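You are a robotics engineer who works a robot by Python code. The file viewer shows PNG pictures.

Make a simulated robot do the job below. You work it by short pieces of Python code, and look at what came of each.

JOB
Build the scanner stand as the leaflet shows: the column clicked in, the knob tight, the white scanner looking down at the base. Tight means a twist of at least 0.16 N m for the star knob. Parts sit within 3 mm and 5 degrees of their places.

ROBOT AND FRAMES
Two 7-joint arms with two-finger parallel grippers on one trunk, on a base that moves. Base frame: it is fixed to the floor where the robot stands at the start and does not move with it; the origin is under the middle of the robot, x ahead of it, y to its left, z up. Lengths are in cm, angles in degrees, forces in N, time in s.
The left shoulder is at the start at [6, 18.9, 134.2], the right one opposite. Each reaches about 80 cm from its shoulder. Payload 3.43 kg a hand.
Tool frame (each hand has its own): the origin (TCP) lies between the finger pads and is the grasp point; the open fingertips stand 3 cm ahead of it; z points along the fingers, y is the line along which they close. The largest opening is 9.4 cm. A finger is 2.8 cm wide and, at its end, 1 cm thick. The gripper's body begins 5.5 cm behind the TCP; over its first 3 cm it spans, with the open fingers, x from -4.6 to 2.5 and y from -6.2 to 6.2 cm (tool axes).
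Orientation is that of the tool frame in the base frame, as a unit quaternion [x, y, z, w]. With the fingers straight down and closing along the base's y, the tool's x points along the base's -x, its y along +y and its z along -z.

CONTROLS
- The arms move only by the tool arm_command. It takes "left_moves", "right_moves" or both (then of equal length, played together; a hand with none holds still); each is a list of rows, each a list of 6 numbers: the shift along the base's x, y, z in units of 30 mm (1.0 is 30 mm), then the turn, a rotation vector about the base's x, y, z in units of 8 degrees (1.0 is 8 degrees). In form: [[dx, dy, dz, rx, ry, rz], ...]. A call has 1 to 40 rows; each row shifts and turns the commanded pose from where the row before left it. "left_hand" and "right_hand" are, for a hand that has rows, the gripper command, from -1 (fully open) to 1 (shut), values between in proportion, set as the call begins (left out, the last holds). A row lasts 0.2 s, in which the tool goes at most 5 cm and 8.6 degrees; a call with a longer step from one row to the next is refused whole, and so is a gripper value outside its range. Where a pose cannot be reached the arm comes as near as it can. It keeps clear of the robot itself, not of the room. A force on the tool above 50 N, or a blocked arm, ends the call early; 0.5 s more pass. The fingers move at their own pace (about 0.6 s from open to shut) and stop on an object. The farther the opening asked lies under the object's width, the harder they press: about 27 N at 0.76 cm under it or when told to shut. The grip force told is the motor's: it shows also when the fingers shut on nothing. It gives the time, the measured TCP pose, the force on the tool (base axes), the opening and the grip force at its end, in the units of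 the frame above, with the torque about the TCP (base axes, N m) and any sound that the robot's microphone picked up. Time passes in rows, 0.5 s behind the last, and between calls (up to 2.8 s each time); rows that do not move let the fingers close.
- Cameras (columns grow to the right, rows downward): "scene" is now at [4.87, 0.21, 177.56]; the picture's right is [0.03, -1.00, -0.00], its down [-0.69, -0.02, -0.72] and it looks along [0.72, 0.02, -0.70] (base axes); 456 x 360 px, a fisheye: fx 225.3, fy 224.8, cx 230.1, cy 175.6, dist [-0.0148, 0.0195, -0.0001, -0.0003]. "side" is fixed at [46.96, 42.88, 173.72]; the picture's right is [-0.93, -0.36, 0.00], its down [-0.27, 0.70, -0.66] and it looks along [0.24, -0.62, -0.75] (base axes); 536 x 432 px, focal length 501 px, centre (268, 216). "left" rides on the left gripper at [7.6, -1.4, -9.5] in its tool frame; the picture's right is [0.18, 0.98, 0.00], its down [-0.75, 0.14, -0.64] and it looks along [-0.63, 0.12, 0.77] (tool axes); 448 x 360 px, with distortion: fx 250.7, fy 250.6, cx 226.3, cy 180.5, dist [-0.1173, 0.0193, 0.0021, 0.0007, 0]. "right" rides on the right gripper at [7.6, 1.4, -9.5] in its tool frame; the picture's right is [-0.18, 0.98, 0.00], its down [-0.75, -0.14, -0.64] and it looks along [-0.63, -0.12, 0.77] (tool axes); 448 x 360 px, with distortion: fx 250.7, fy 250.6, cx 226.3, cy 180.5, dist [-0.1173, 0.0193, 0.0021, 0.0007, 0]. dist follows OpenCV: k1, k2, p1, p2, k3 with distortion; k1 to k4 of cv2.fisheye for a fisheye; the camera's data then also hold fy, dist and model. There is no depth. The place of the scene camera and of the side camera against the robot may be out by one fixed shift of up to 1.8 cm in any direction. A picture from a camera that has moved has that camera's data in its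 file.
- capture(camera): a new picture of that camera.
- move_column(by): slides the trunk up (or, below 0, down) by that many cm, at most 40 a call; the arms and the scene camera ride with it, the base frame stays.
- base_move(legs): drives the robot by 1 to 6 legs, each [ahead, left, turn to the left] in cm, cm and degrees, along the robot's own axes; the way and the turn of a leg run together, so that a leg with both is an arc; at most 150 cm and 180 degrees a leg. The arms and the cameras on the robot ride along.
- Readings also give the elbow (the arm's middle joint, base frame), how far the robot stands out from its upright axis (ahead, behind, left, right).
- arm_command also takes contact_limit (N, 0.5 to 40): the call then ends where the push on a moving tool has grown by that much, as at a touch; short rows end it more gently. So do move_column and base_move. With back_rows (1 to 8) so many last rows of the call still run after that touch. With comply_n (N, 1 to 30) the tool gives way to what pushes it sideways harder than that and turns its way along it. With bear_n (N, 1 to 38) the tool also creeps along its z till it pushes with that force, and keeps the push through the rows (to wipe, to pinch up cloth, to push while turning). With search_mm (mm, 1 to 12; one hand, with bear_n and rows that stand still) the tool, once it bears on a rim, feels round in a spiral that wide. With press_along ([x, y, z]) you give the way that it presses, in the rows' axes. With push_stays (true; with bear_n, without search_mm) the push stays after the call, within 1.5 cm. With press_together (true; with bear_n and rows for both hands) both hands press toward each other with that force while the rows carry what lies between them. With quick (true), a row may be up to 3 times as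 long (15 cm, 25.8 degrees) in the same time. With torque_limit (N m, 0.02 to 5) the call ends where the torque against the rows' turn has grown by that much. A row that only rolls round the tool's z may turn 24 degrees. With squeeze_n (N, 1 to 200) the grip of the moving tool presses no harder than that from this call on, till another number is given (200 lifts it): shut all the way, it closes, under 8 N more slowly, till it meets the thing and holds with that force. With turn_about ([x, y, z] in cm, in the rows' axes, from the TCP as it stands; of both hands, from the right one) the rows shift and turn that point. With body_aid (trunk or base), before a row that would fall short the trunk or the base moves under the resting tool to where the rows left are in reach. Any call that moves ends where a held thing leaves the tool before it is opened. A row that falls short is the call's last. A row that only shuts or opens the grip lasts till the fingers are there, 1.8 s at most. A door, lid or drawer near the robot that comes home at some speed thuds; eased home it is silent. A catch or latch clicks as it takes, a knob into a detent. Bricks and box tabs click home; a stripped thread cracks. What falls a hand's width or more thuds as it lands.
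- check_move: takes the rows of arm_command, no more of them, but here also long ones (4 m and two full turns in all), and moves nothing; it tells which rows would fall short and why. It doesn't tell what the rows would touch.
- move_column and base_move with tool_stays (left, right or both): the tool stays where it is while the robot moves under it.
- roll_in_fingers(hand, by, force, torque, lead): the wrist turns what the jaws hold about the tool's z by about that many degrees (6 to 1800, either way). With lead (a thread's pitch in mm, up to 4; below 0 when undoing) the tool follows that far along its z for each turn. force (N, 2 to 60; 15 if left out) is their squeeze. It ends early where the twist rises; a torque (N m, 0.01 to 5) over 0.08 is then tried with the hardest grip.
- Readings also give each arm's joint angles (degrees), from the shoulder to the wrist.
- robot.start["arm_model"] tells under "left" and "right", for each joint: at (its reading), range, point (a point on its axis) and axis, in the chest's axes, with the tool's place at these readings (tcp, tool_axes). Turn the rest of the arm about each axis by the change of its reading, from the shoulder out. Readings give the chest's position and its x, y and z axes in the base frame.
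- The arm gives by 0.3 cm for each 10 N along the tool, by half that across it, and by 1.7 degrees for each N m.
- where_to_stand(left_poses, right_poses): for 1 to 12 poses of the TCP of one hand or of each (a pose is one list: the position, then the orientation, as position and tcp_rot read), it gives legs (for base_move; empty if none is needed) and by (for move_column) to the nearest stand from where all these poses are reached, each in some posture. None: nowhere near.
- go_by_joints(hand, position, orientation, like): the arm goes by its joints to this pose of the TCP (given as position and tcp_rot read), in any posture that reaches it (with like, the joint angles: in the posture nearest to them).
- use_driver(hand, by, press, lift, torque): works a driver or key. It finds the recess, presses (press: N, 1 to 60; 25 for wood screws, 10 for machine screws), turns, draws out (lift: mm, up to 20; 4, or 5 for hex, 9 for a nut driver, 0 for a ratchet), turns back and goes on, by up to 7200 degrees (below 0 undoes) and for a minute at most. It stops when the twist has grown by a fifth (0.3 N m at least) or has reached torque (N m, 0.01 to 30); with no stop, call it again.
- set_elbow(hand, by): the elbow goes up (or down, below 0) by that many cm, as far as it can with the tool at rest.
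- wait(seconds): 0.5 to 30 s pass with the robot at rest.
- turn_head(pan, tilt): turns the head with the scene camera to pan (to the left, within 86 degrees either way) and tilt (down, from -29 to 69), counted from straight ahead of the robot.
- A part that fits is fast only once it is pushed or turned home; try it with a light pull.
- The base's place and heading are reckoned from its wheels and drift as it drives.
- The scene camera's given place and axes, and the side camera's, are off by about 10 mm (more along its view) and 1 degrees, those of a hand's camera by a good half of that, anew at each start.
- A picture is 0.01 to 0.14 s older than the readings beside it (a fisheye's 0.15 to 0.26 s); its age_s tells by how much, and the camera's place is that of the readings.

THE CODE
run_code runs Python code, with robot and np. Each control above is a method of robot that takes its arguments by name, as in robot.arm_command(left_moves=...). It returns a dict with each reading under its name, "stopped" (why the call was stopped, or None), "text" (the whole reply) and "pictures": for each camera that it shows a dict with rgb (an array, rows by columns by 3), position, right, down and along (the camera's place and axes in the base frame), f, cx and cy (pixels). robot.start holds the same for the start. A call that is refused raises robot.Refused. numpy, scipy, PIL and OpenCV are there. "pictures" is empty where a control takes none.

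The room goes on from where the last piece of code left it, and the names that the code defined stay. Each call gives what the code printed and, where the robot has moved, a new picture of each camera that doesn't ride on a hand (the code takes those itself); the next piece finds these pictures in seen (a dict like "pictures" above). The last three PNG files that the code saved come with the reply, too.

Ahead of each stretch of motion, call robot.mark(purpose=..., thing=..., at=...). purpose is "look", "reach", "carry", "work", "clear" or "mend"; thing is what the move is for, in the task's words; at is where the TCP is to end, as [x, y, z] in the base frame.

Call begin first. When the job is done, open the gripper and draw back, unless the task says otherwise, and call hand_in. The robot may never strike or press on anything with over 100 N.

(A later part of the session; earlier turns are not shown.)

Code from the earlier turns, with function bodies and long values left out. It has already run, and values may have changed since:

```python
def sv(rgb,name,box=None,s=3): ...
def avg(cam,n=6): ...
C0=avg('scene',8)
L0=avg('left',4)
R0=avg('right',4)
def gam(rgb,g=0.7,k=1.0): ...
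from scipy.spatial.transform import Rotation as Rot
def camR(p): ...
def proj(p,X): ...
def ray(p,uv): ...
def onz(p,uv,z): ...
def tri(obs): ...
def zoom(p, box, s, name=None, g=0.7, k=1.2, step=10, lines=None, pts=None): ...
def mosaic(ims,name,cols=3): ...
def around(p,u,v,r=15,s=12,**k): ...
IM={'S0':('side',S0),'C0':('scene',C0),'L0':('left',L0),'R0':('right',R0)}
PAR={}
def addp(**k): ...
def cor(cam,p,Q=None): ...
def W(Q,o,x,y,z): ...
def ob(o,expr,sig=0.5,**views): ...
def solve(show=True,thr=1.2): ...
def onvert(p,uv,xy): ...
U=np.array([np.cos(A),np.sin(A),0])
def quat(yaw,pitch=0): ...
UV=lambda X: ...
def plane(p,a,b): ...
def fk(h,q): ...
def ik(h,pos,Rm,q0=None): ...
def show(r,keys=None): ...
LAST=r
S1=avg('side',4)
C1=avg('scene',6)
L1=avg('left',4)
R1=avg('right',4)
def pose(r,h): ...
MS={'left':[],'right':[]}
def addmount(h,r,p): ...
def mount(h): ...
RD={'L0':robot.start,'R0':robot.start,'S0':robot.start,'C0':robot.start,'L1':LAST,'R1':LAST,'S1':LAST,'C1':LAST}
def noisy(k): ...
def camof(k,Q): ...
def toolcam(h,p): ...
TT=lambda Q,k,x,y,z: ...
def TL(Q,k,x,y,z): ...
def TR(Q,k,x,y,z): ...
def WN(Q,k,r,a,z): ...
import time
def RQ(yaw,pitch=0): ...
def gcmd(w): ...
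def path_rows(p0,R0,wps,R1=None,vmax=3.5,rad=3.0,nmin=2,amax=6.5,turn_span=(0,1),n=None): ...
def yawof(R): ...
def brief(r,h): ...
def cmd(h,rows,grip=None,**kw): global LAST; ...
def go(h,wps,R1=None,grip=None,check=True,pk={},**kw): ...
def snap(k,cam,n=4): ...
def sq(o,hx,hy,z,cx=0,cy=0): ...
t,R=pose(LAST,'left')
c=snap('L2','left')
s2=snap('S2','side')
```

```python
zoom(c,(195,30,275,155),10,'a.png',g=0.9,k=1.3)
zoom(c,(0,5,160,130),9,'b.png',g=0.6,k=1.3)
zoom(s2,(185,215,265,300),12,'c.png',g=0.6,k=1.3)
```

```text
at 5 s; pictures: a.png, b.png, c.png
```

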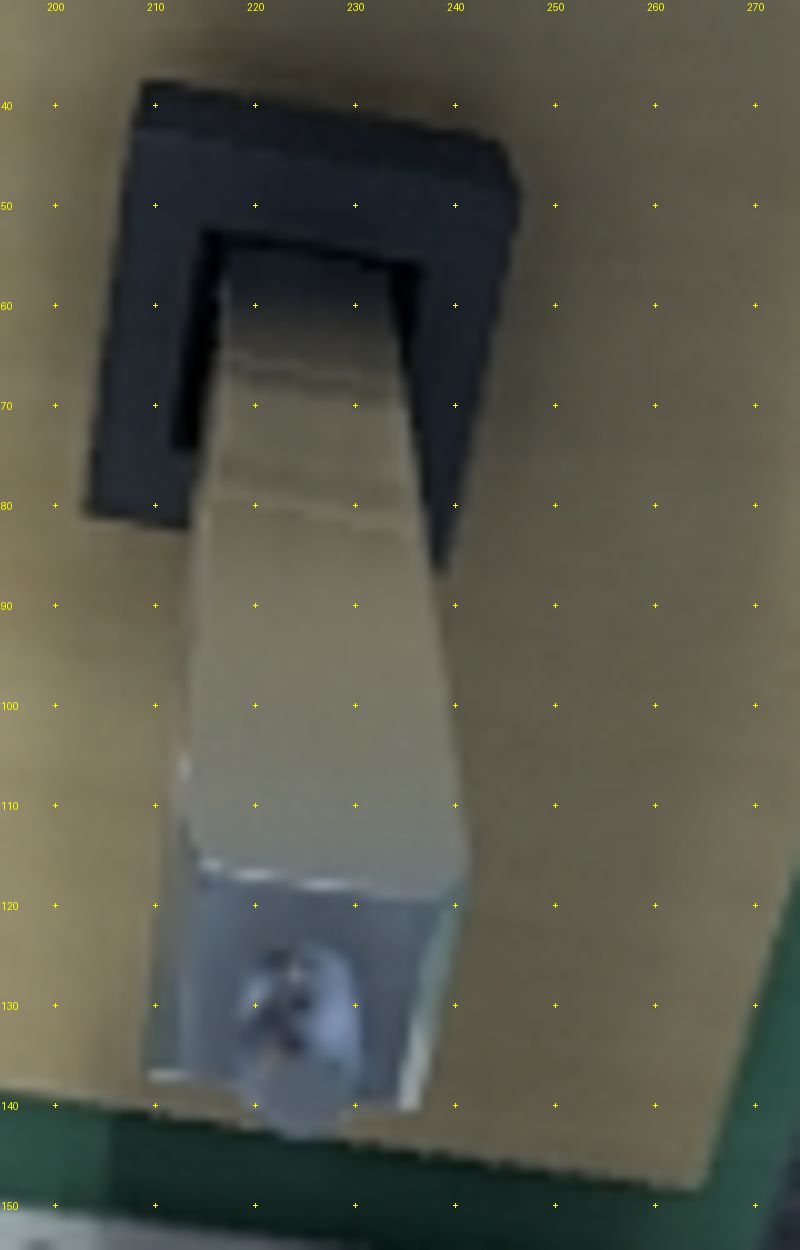

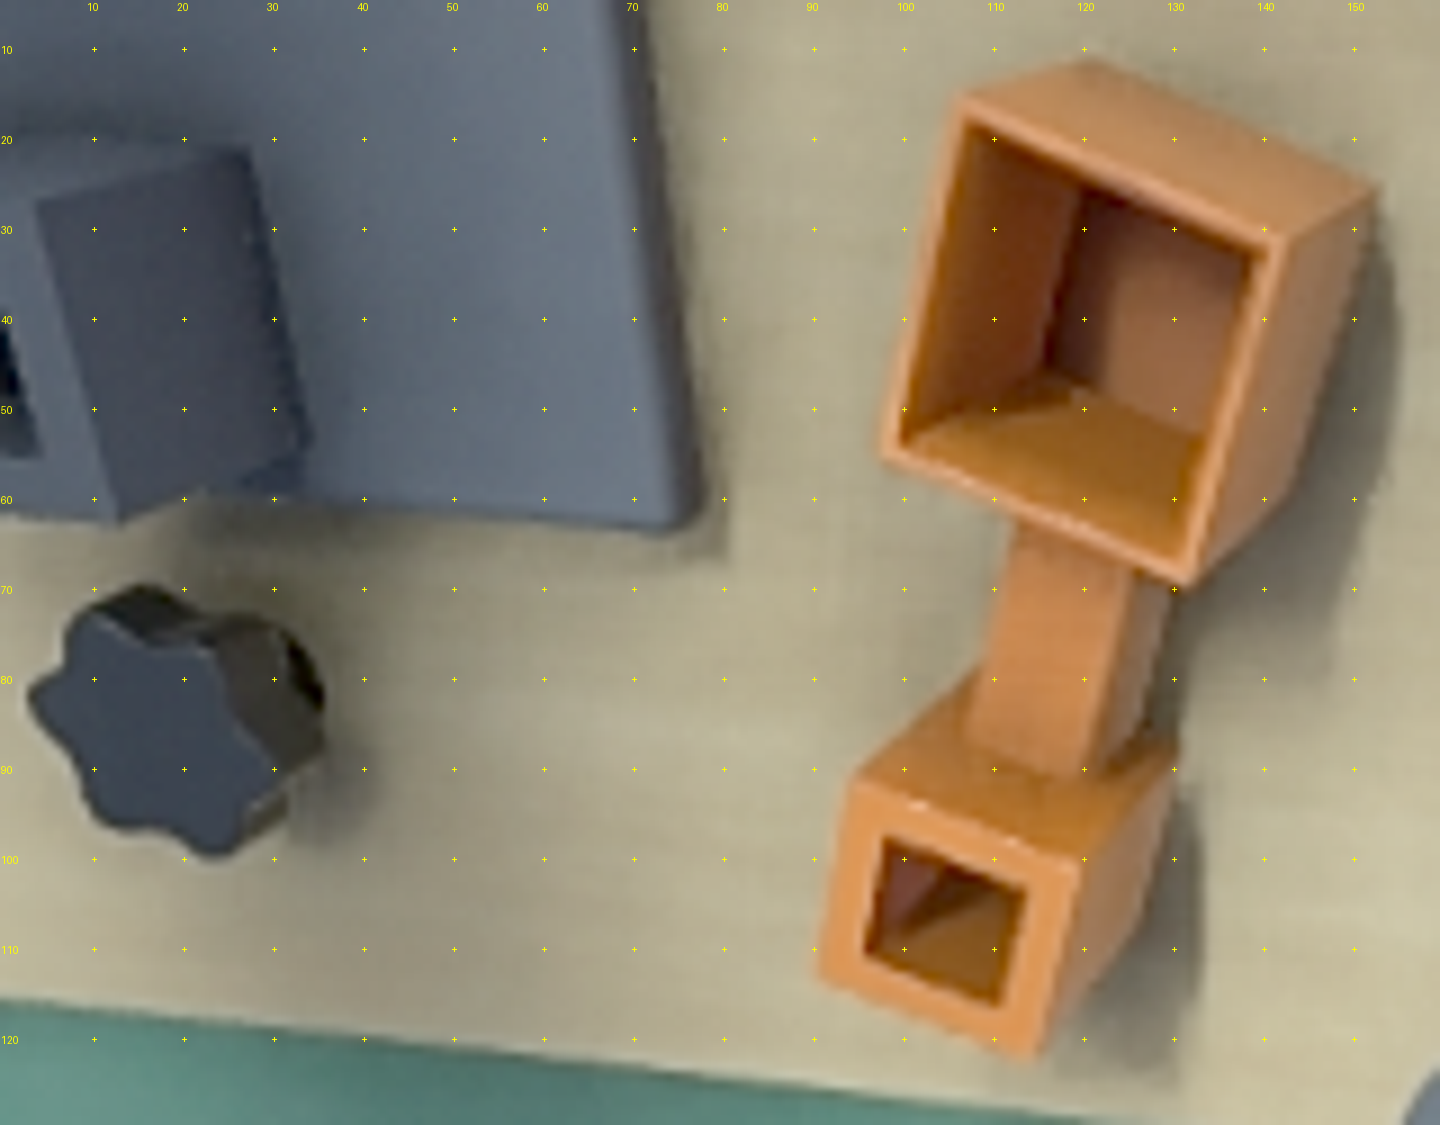

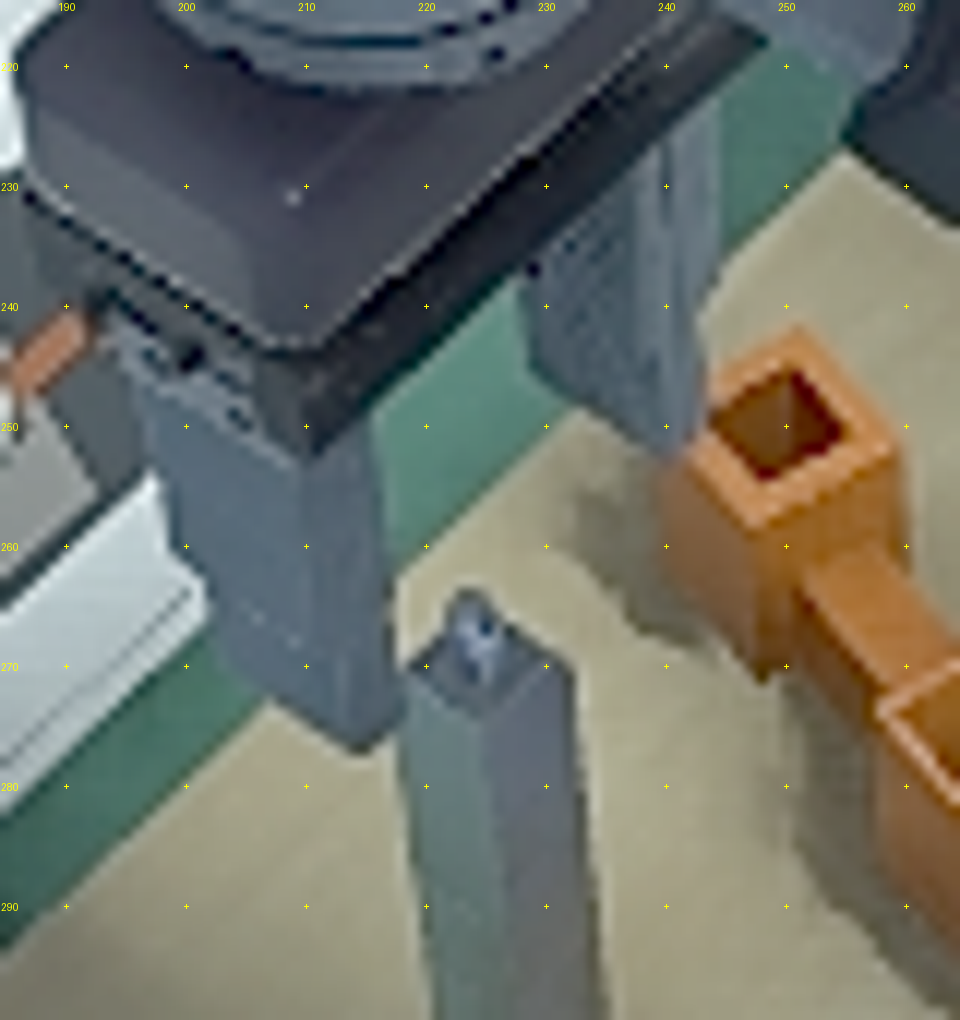

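```python
addp(kt=0.8,kz=20.)
ob('k','0,0,ks',L2=(224.1,138.7))
ob('k','-kt,-kt,kz',L2=(214.3,115.9),S2=(229.8,268.4),L1=(400.7,193)); ob('k','-kt,kt,kz',L2=(238,119.7),S2=(224.4,274.1),L1=(413.3,194.2)); ob('k','kt,kt,kz',L2=(234.4,140.3),S2=(218.4,270)); ob('k','kt,-kt,kz',L2=(212.5,137.3))
ob('k','kw,-kw,kh',0.8,L2=(208.8,136.5)); ob('k','-kw,kw,kh',1.,L2=(241.6,115))
ob('h','-hw,-hw,0',L2=(208.5,37.3)); ob('h','-hw,hw,0',L2=(244.6,43.5)); ob('h','hw,-hw,hh',L2=(202.6,81.1)); ob('h','hw,hw,hh',L2=(239.2,87.3)); ob('h','-hw,hw,hh',L2=(246.8,48.8)); ob('h','-hw,-hw,hh',L2=(207.6,42.4))
ob('m','md,mw,0',L2=(264.7,148.8))
ob('o','ow,ow,oh',L2=(115,122.7)); ob('o','-ow,ow,oh',L2=(119.6,100.7)); ob('o','-ow,-ow,oh',L2=(93.6,90.7)); ob('o','ow,-ow,oh',L2=(89.9,113.2))
ob('o','oi,oi,oh',L2=(110.8,116.7)); ob('o','-oi,oi,oh',L2=(113.7,103.3)); ob('o','-oi,-oi,oh',L2=(97.6,97.3)); ob('o','oi,-oi,oh',L2=(95.3,110.7))
ob('o','-ow,ow,0',0.8,L2=(131,86.5))
ob('o','-cd+cl,cw,ch',L2=(132.2,70)); ob('o','-cd-cl,cw,ch',L2=(142.6,31)); ob('o','-cd-cl,-cw,ch',L2=(105.5,14.8)); ob('o','-cd+cl,-cw,ch',L2=(97,55.7))
ob('o','-cd-cl,-cw,0',L2=(121,10.6)); ob('o','-cd-cl,cw,0',L2=(153.2,25.3))
ob('b','so,so,hs',L2=(12.7,63.2)); ob('b','-so,so,hs',L2=(3.2,27)); ob('b','-so,so,tb',L2=(27.3,20.9)); ob('b','so,so,tb',L2=(34.5,54.5)); ob('b','si,si,hs',L2=(4.1,55.5))
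for a,uv in [(0,(24,100)),(60,(29.5,89.2)),(120,(23,76.8)),(180,(8.3,72.2)),(240,(2.4,82)),(300,(10.5,96))]: ob(WN,f'nr,{a},nh',0.7,L2=uv)
ob(TL,'-tx,-ty+1.965,tz',0.6,S2=(228.3,245.6)); ob(TL,'tx,-ty+1.965,tz',0.6,S2=(240,253.3))
solve()
```

```text
res L0 b p1,pw,tb [-1.3  0.9]
  res L1 k -kw,-kw,kh [-1.  -1.3]
  res LT  -tx,-ty,tz [-0.1  2.4]
  res L2  nr,60,nh [0.6 1.8]
rms 0.5968189823892783
side_t0=-0.10±0.23; side_r0=0.08±0.11; side_t1=1.89±0.21; side_r1=-0.73±0.13; side_t2=-0.51±0.21; side_r2=0.21±0.12; scene_t0=-0.96±0.68; scene_r0=0.01±0.34; scene_t1=0.05±0.65; scene_r1=-0.06±0.33; scene_t2=-0.31±0.40; scene_r2=0.18±0.28; left_t0=0.12±0.03; left_r0=-0.07±0.12; left_t1=-0.26±0.06; left_r1=-0.09±0.09; left_t2=-0.08±0.16; left_r2=0.80±0.07; right_t0=-0.55±0.02; right_r0=-0.16±0.12; right_t1=0.45±0.06; right_r1=0.06±0.10; right_t2=-0.57±0.17; right_r2=-0.44±0.08; z0=80.83±0.18; bx=66.02±0.10; by=-26.48±0.06; ba=-16.62±0.12; tb=1.51±0.06; hs=5.86±0.06; so=1.99±0.01; si=1.14±0.01; l0=-4.99±0.03; l1=-16.67±0.04; lw=6.61±0.02; p0=2.83±0.06; p1=-17.48±0.06; pw=7.38±0.04; mx=61.17±0.11; my=-24.99±0.07; ma=-16.68±0.11; mw=36.00±0.08; md=17.99±0.06; hx=73.73±0.11; hy=-0.59±0.06; ha=-16.40±0.33; hw=2.33±0.01; hh=3.42±0.06; gx=59.95±0.10; gy=-4.78±0.06; ga=-17.00±0.41; gw=2.64±0.02; gh=2.29±0.09; sx=59.92±0.09; sy=-4.81±0.05; sa=-16.88±0.46; sw=1.50±0.01; sh=10.96±0.07; sn=1.15±0.02; ox=76.23±0.11; oy=-16.55±0.06; oa=-33.36±0.16; ow=1.70±0.02; oi=1.02±0.02; oh=4.96±0.07; cd=8.47±0.04; cw=2.11±0.02; cl=2.33±0.02; ch=4.93±0.07; fx=60.21±0.12; fy=-52.99±0.10; fa=-16.78±0.65; fw=2.99±0.04; fl=3.18±0.05; fh=3.83±0.11; odx=0.32±0.09; ody=-0.17±0.11; oda=-0.17±0.11; qx=2.50±0.09; qz=-6.44±0.13; q1=3.81±0.07; q2=2.09±0.04; tx=1.33±0.02; ty=4.73±0.06; tz=2.97±0.07; kx=73.67±0.09; ky=-0.57±0.05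; ka=-15.91±0.72; kw=0.98±0.02; kh=19.57±0.08; ks=21.14±0.09; nx=71.79±0.12; ny=-29.26±0.11; na=-0.32±0.95; nh=2.79±0.13; nr=2.00±0.03; kt=0.79±0.01; kz=19.88±0.08
at 5 s; pictures: none, as the robot has not moved
```

```python
go('left',[[73.70,-0.58,98.0]],RQ(-16.55),pk=dict(vmax=2.5))
cmd('left',[[0]*6]*2,1.0)
c=snap('L3','left'); s2=snap('S3','side')
zoom(c,(130,0,330,260),5,'a.png',g=0.6,k=1.3,lines=[sq('k',PAR['kt'],PAR['kt'],PAR['kz']),sq('h',PAR['hw'],PAR['hw'],PAR['hh'])],pts=[W(PAR,'k',0,0,PAR['ks'])])
zoom(s2,(180,230,280,350),8,'b.png',g=0.6,k=1.3)
```

```text
check: every row is in reach 6 rows
left t 6.7 pos [73.59 -0.49 97.93] yaw -16.44 zlean [ 0.11 -0.02] F [-0.8, -0.8, 0.0] M [0.02, 0.02, 0.0] w 5.48 gf 0.1 stopped None
   > left joints allow a turn about the tool's z of: [160.0, -180.0]
left t 7.5 pos [73.57 -0.5  97.96] yaw -16.44 zlean [ 0.11 -0.02] F [1.2, -0.6, -0.1] M [-0.07, -0.01, -0.01] w 2.39 gf 27.3 stopped None
   > left_mean force: [0.34, -0.07, 0.3]
   > right_mean force: [0.13, 0.08, 0.26]
   > left joints allow a turn about the tool's z of: [160.0, -180.0]
at 8 s; pictures: scene, side, a.png, b.png
```

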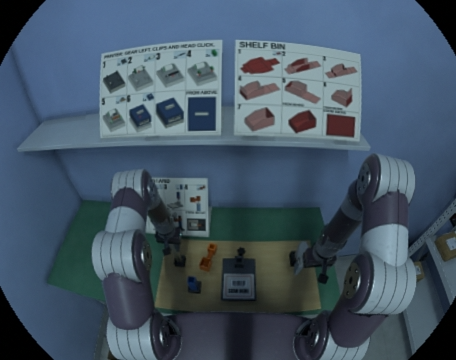

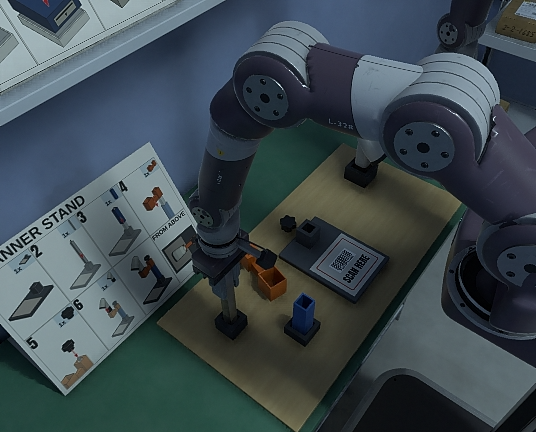

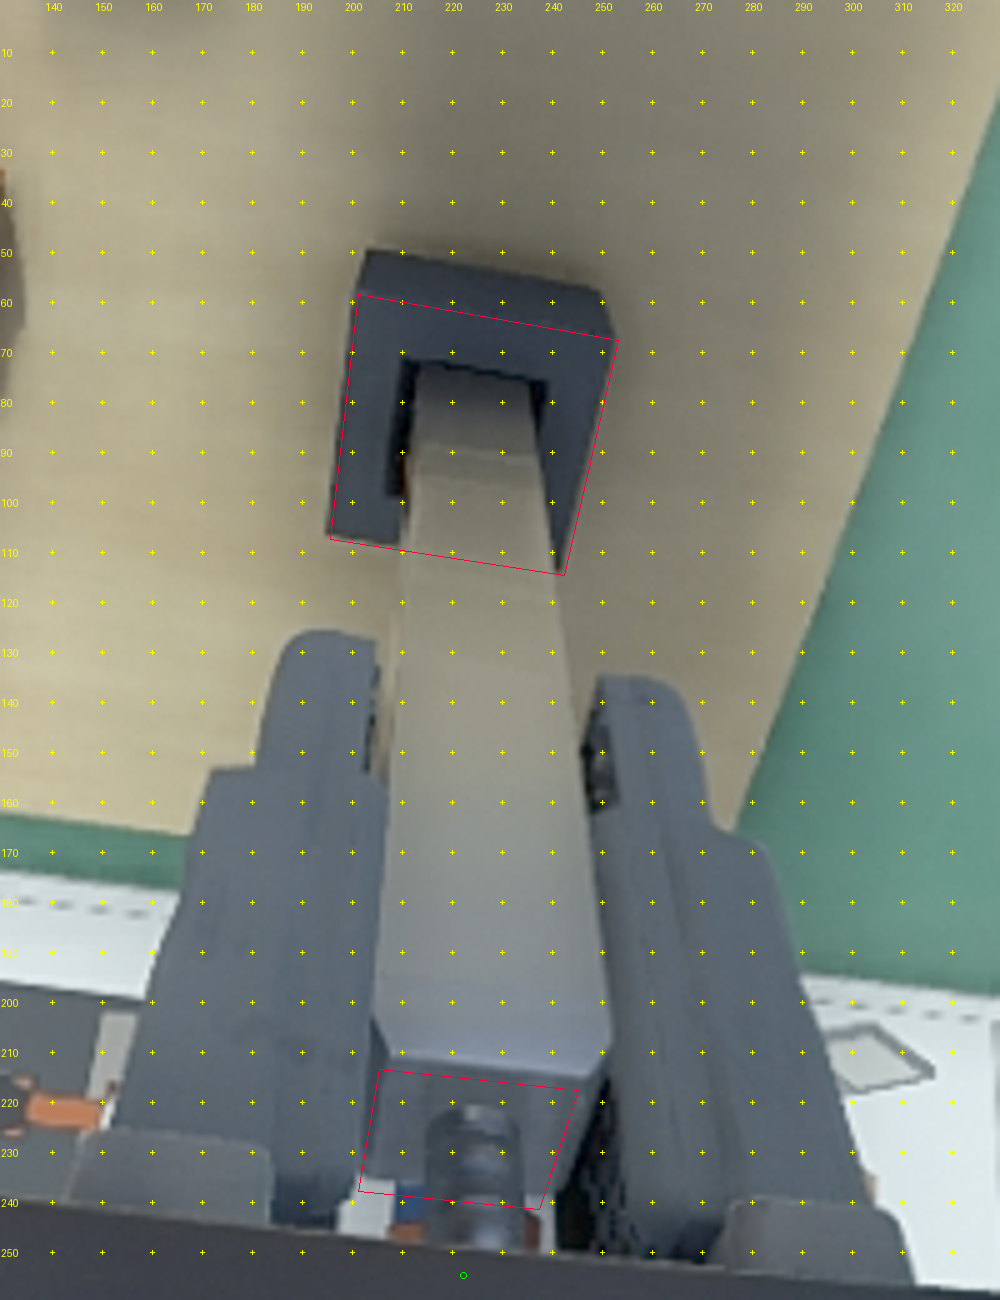

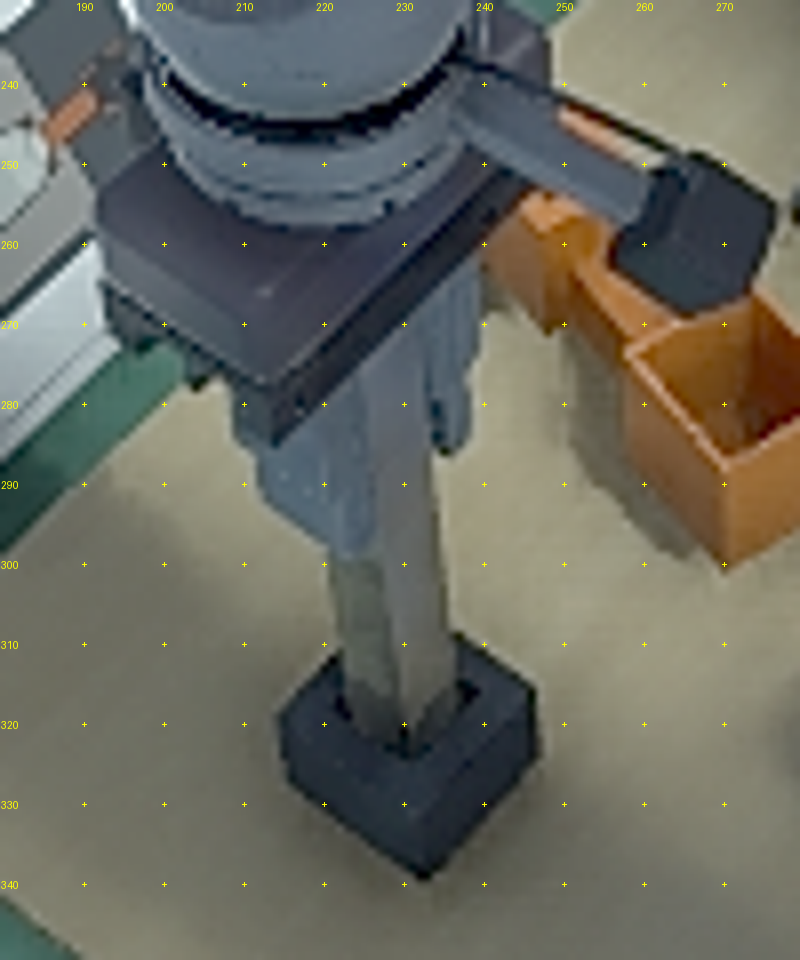

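```python
ob('h','-hw,-hw,0',L3=(202.8,49.2)); ob('h','-hw,hw,0',L3=(249.8,57.5)); ob('h','hw,-hw,hh',L3=(194.5,106.7)); ob('h','-hw,hw,hh',L3=(252.8,67.3))
robot.mark(purpose='carry',thing='column',at=[65.95,-26.45,99.3])
t,R=pose(LAST,'left')
go('left',[[t[0],t[1],107.0],[65.93,-26.45,107.0],[65.93,-26.45,104.8]],RQ(-16.6),pk=dict(vmax=3.2,rad=[4.5,2.0]))
c=snap('L4','left'); s2=snap('S4','side')
Ls=[sq('b',PAR['si'],PAR['si'],PAR['hs']),sq('b',PAR['so'],PAR['so'],PAR['hs'])]
zoom(c,(170,20,290,150),9,'a.png',g=0.6,k=1.3,lines=Ls)
zoom(s2,(280,170,340,255),12,'b.png',g=0.6,k=1.3,lines=Ls)
zoom(c,(0,0,448,260),3,'c.png',step=20)
```

```text
check: every row is in reach 14 rows
left t 11.2 pos [ 66.04 -26.47 104.64] yaw -16.33 zlean [0. 0.] F [-0.1, 0.5, -0.5] M [0.01, 0.05, -0.03] w 2.39 gf 27.1 stopped None
   > left joints allow a turn about the tool's z of: [190.0, -140.0]
at 11 s; pictures: scene, side, a.png, b.png, c.png
```

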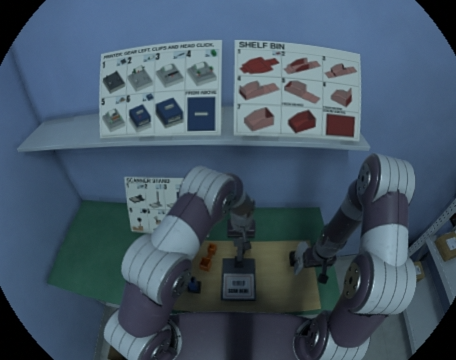

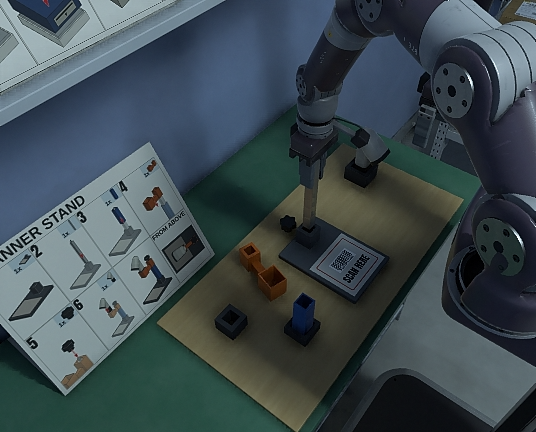

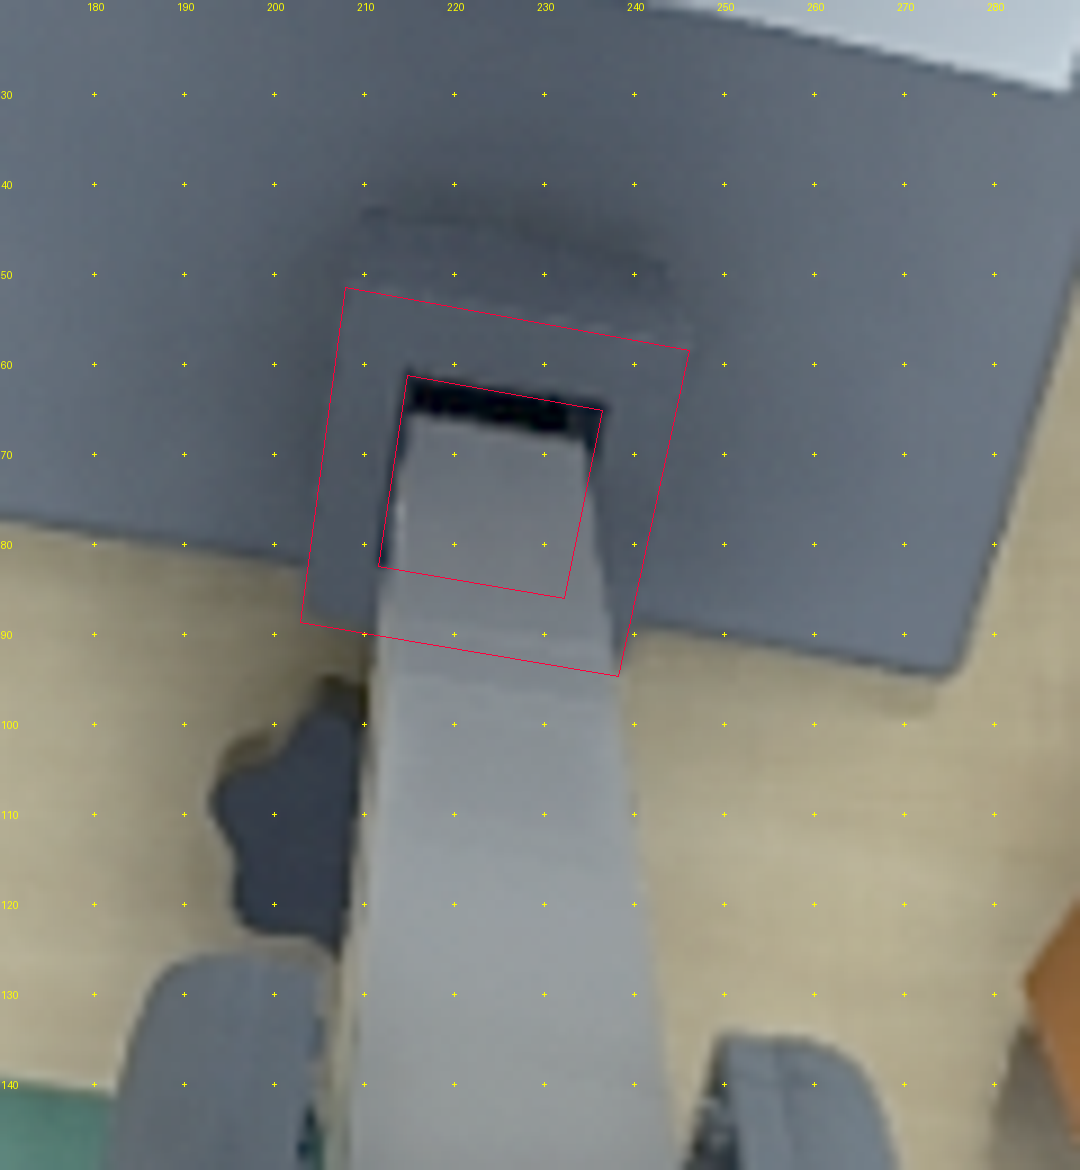

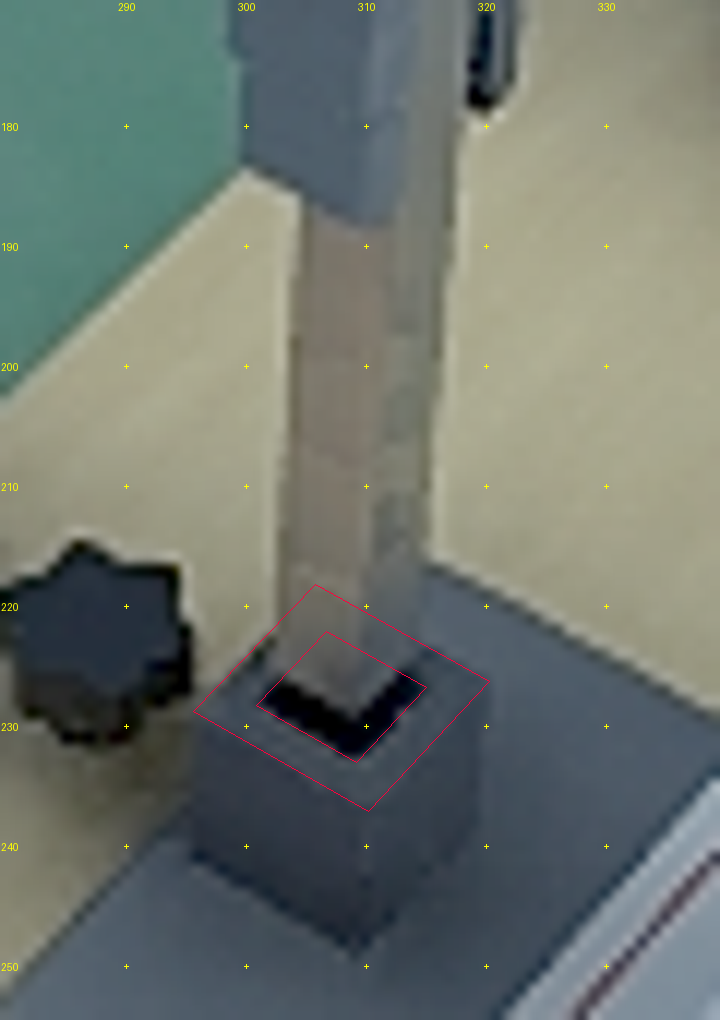

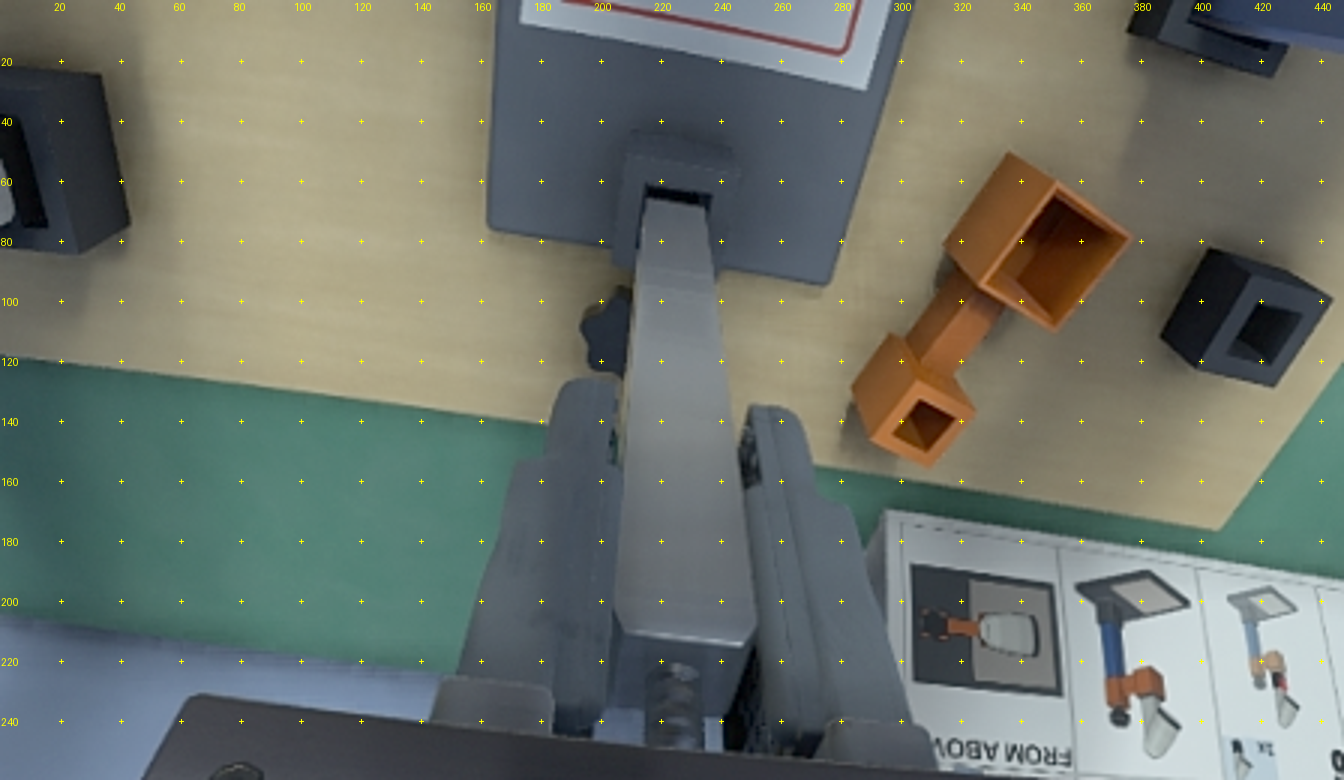

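```python
ob('b','-si,-si,hs',L4=(214.3,60.6)); ob('b','-si,si,hs',L4=(237,64.5)); ob('b','l0,lw,tb',0.3,L4=(288.3,29.6)); ob('b','so,-so,hs',L4=(202.9,88.2))
solve(False)
def loc(o,X):
    a=np.radians(PAR[o+'a']); d=np.array(X)-np.array([PAR[o+'x'],PAR[o+'y'],PAR['z0']]); return np.array([d[0]*np.cos(a)+d[1]*np.sin(a),-d[0]*np.sin(a)+d[1]*np.cos(a),d[2]])
c=camof('L4',PAR); s2=camof('S4',PAR)
X,e=tri([(c,(234.3,68.5)),(s2,(309,228.5))]); print(loc('b',X),e)
for z in (87.5,87.8):
    print(loc('b',onz(c,(215,65.5),z)),loc('b',onz(c,(234.3,68.5),z)))
print(PAR['bx'],PAR['by'],PAR['z0'],PAR['hs'])
```

```text
res L0 b p1,pw,tb [-1.4  0.9]
  res L1 k -kw,-kw,kh [-1.  -1.3]
  res LT  -tx,-ty,tz [-0.2  2.3]
  res L2  nr,60,nh [0.7 1.8]
rms 0.5968458118212642
[-0.927  0.937  7.02 ] [[0.0, 0.7], [0.2, 0.1]]
[-0.857 -1.035  6.672] [-0.899  0.952  6.672]
[-0.937 -1.038  6.972] [-0.978  0.927  6.972]
66.00820971907537 -26.477962446276788 80.82754408462958 5.8559454856169335
at 11 s; pictures: none, as the robot has not moved
```

```python
go('left',[[66.02,-26.44,98.6]],RQ(-16.55),pk=dict(vmax=1.0),contact_limit=6)
c=snap('L5','left')
zoom(c,(130,0,330,260),4,'a.png',g=0.6,k=1.3,lines=Ls)
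```

```text
check: every row is in reach 9 rows
left t 14.1 pos [ 66.08 -26.45  99.94] yaw -16.44 zlean [0. 0.] F [-1.8, -0.3, -3.6] M [-0.04, -0.08, 0.01] w 2.38 gf 27.6 stopped stopped in row 8 (left hand): the force on the tool changed by as much as was asked; the commanded pose now lies on the row's line, as far along as the tool got
   > left joints allow a turn about the tool's z of: [190.0, -140.0]
   > heard: snap
   > stopped in row 8 (left hand): the force on the tool changed by as much as was asked; the commanded pose now lies on the row's line, as far along as the tool got
at 14 s; pictures: scene, side, a.png
```

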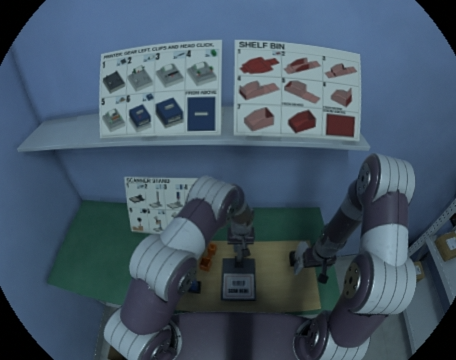

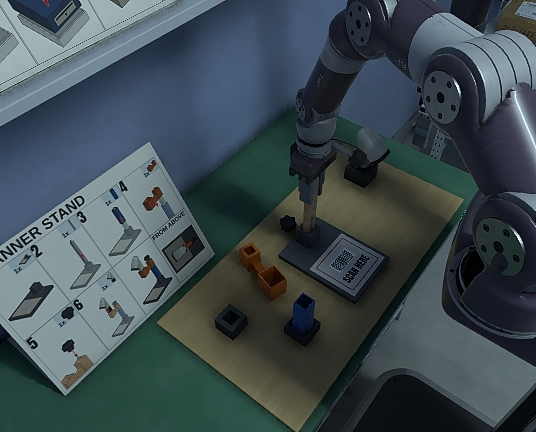

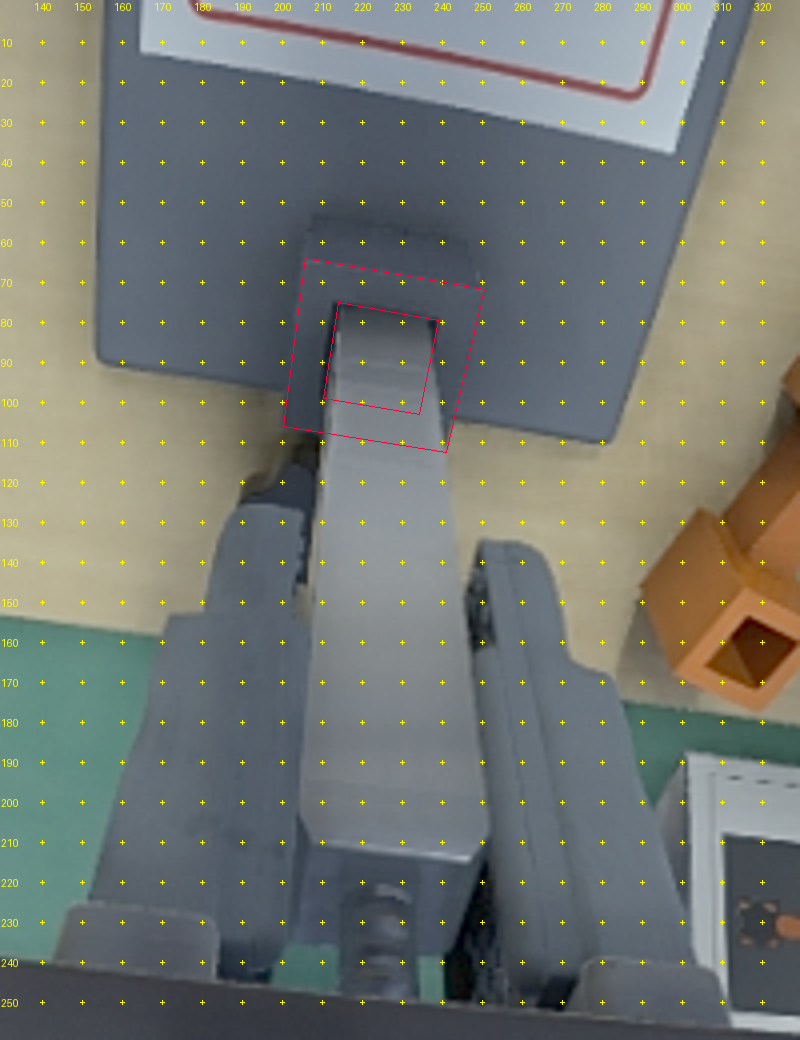

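```python
robot.mark(purpose='work',thing='column',at=[66.05,-26.45,99.8])
cmd('left',[[0,0,-0.05,0,0,0]]*4+[[0]*6]*3,contact_limit=22)
c=snap('L6','left')
zoom(c,(130,0,330,260),4,'a.png',g=0.6,k=1.3,lines=Ls)
```

```text
left t 15.6 pos [ 66.08 -26.45  99.94] yaw -16.44 zlean [0. 0.] F [-2.9, 2.1, 11.2] M [0.07, 0.04, 0.02] w 2.38 gf 26.5 stopped None
   > left_mean force: [-3.03, 2.61, 11.94]
   > right_mean force: [-0.14, 0.42, -0.04]
   > left joints allow a turn about the tool's z of: [190.0, -140.0]
at 16 s; pictures: scene, side, a.png
```

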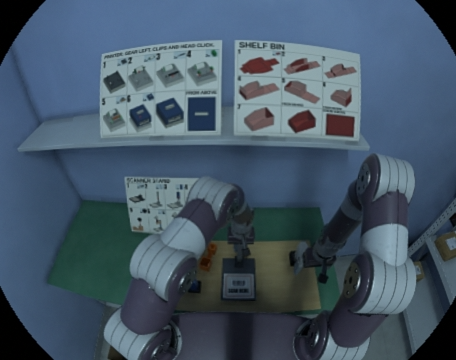

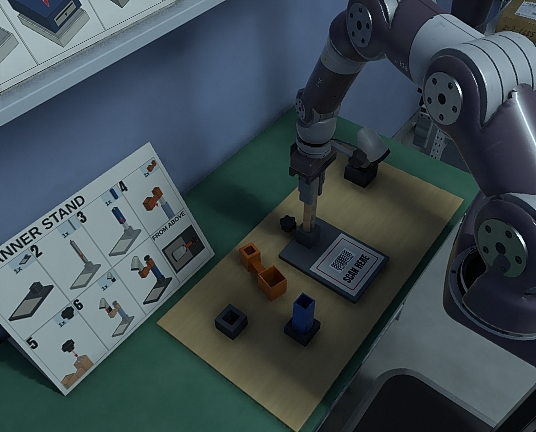

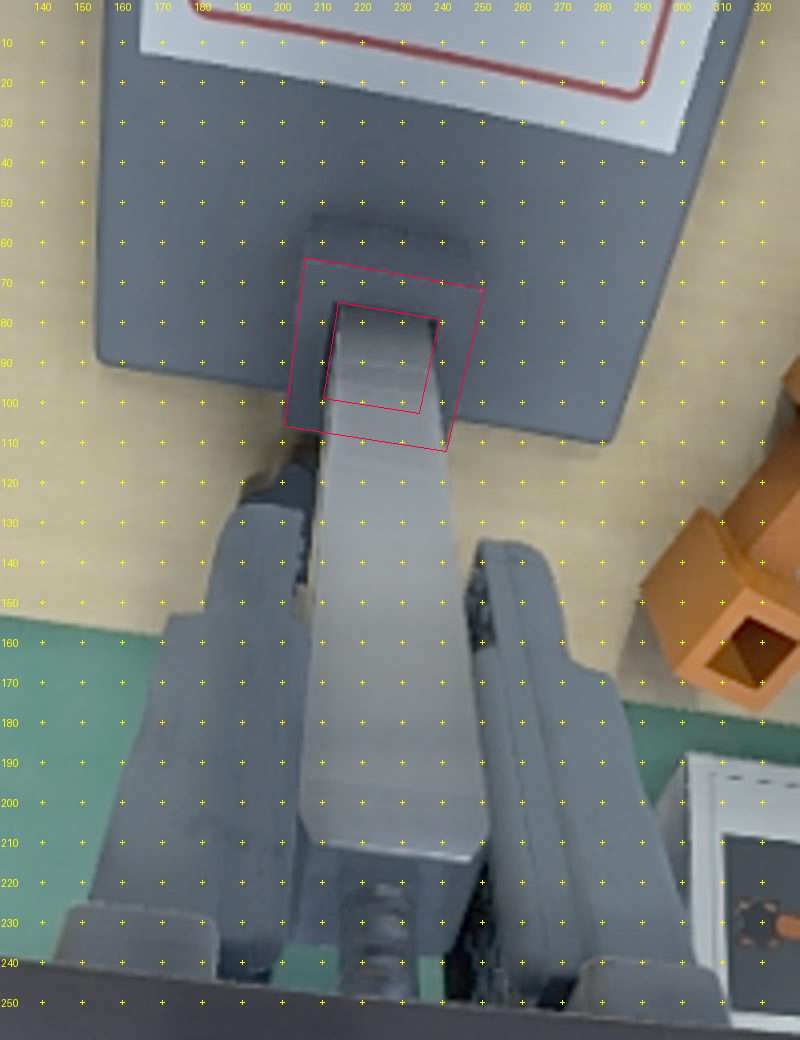

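```python
cmd('left',[[0,0,0.078,0,0,0]]*3+[[0]*6]*3)
c=snap('L7','left')
zoom(c,(130,0,330,260),4,'a.png',g=0.6,k=1.3,lines=Ls)
# finger step geometry
ct=camof('LT',PAR)
def onplane(p,uv,n,d):
    o,v=ray(p,uv); n=np.array(n,float); return o+v*(d-n@o)/(n@v)
for uv in [(204.5,127.5),(203,154.5),(207,156.5),(249.5,134.5),(253,161),(247.5,163),(172,153.5),(181,152.5),(199,228)]: print(uv,onplane(ct,uv,[1,0,0],1.35))
```

```text
left t 16.9 pos [ 66.08 -26.44  99.94] yaw -16.44 zlean [0. 0.] F [-1.3, -0.4, -7.5] M [-0.02, -0.07, 0.0] w 2.38 gf 26.8 stopped None
   > left_mean force: [-1.7, -1.15, -5.95]
   > right_mean force: [0.01, 0.02, 0.07]
   > left joints allow a turn about the tool's z of: [190.0, -140.0]
(204.5, 127.5) [ 1.35  -1.323  2.904]
(203, 154.5) [ 1.35  -1.234  0.283]
(207, 156.5) [ 1.35  -1.04   0.165]
(249.5, 134.5) [1.35  1.203 2.876]
(253, 161) [1.35  1.162 0.32 ]
(247.5, 163) [1.35  0.875 0.091]
(172, 153.5) [ 1.35  -2.635  0.031]
(181, 152.5) [ 1.35  -2.249  0.205]
(199, 228) [ 1.35  -1.097 -4.045]
at 17 s; pictures: scene, side, a.png
```

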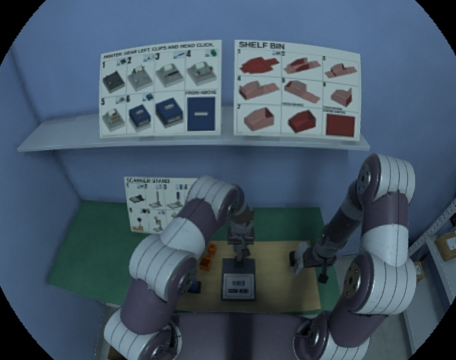

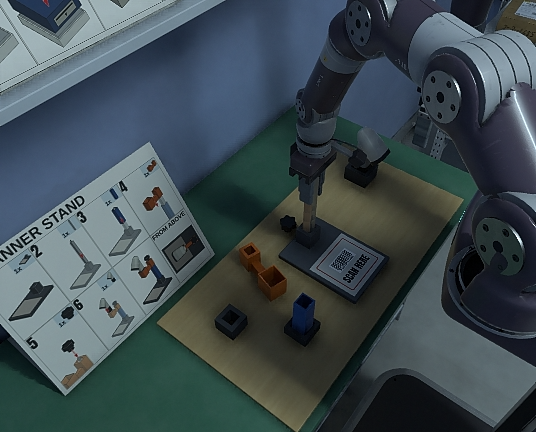

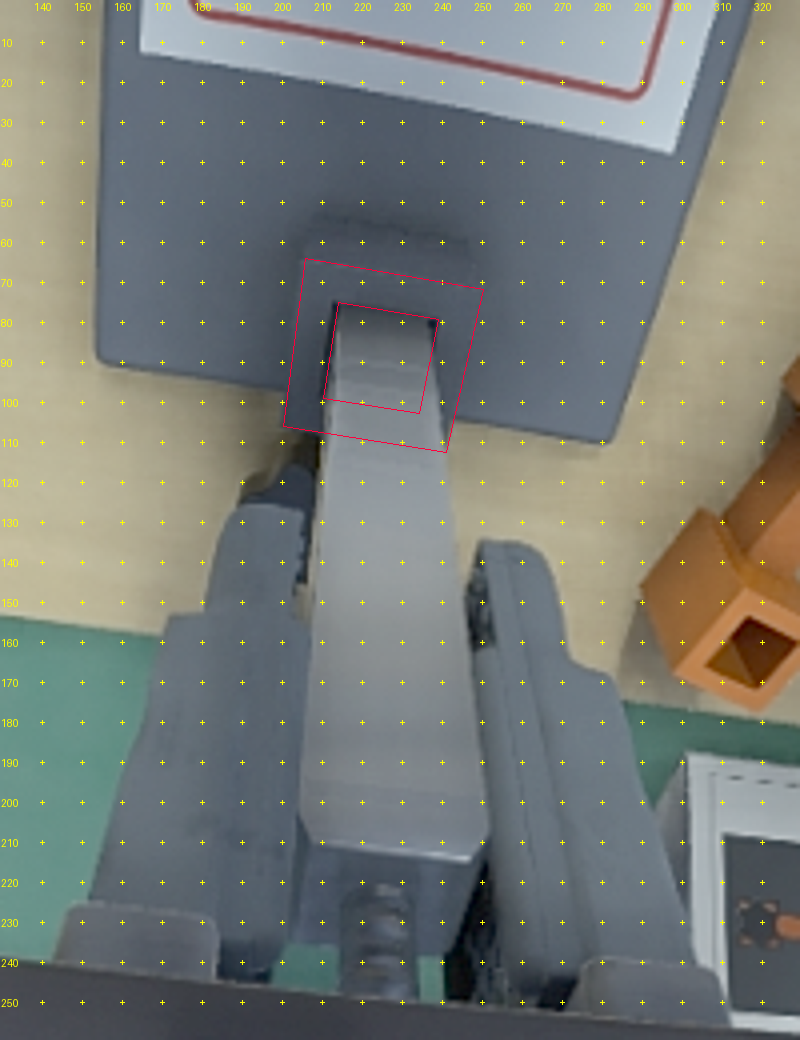

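```python
c0=camof('C0',PAR); c1=camof('C1',PAR)
for a,b in [((114.5,94.5),(17.5,150)),((413,142),(369,149))]:
    X,e=tri([(c0,a),(c1,b)]); print(UV(X),e)
mosaic([around(C0,118,92),around(C1,22,146),around(C0,410,138),around(C1,365,146)],'a.png',4)
print(LAST['left_elbow'],UV(np.array(LAST['left_elbow'])),LAST['chest position'])
```

```text
[ 86.268  95.678 136.696] [[-0.3, -0.8], [0.5, 0.8]]
[ 82.051 -48.107 139.79 ] [[-0.3, 0.0], [0.3, -0.1]]
[54.63, -15.53, 143.11] [ 56.789   0.774 143.11 ] [22.4, -12.42, 134.14]
at 17 s; pictures: a.png
```

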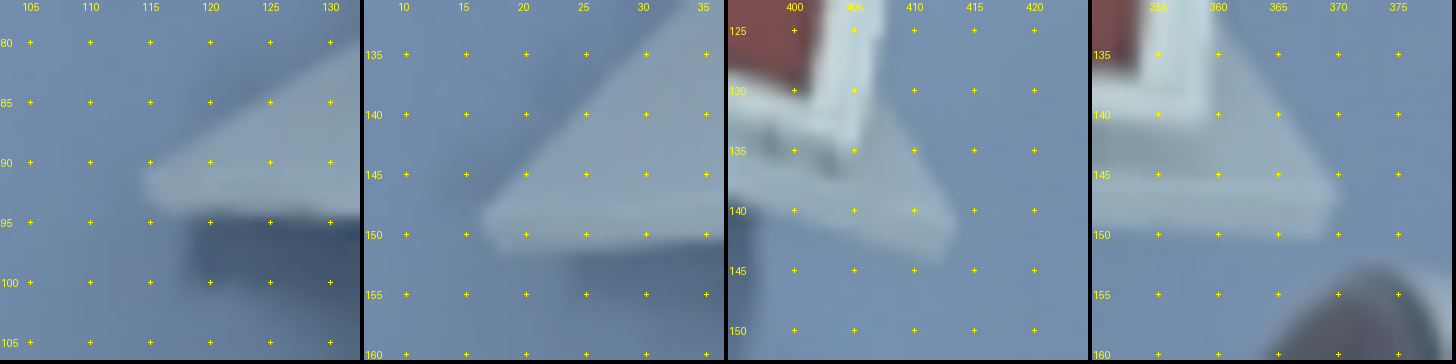

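```python
robot.mark(purpose='clear',thing='column',at=[61.3,-25.0,101.5])
cmd('left',[[0]*6],gcmd(5.5))
robot.mark(purpose='reach',thing='blue sleeve',at=[59.92,-4.81,93.2])
t,R=pose(LAST,'left')
go('left',[t-7.5*U+[0,0,1.5],[59.92,-4.81,99.5],[59.92,-4.81,96.5]],RQ(-16.7),pk=dict(vmax=3.5,rad=[3.5,2.5]))
c=snap('L8','left'); s2=snap('S8','side')
zoom(c,(160,20,300,180),7,'a.png',g=0.6,k=1.3,lines=[sq('s',PAR['sw'],PAR['sw'],PAR['sh']),sq('s',PAR['sn'],PAR['sn'],PAR['sh']),sq('g',PAR['gw'],PAR['gw'],PAR['gh'])])
zoom(c,(0,0,448,260),3,'b.png',step=20)
```

```text
left t 18.1 pos [ 66.1  -26.44  99.97] yaw -16.44 zlean [0. 0.] F [-0.5, 0.5, 0.3] M [0.03, 0.01, -0.01] w 5.43 gf 0.1 stopped None
   > left_mean force: [-0.27, 0.05, -0.36]
   > right_mean force: [0.18, 0.13, 0.07]
   > left joints allow a turn about the tool's z of: [190.0, -140.0]
check: every row is in reach 11 rows
left t 21.6 pos [59.85 -4.9  96.63] yaw -17.02 zlean [-0.03 -0.23] F [0.4, 0.2, -0.1] M [0.04, 0.02, 0.01] w 5.43 gf 0.1 stopped None
   > left joints allow a turn about the tool's z of: [330.0, -330.0]
at 22 s; pictures: scene, side, a.png, b.png
```

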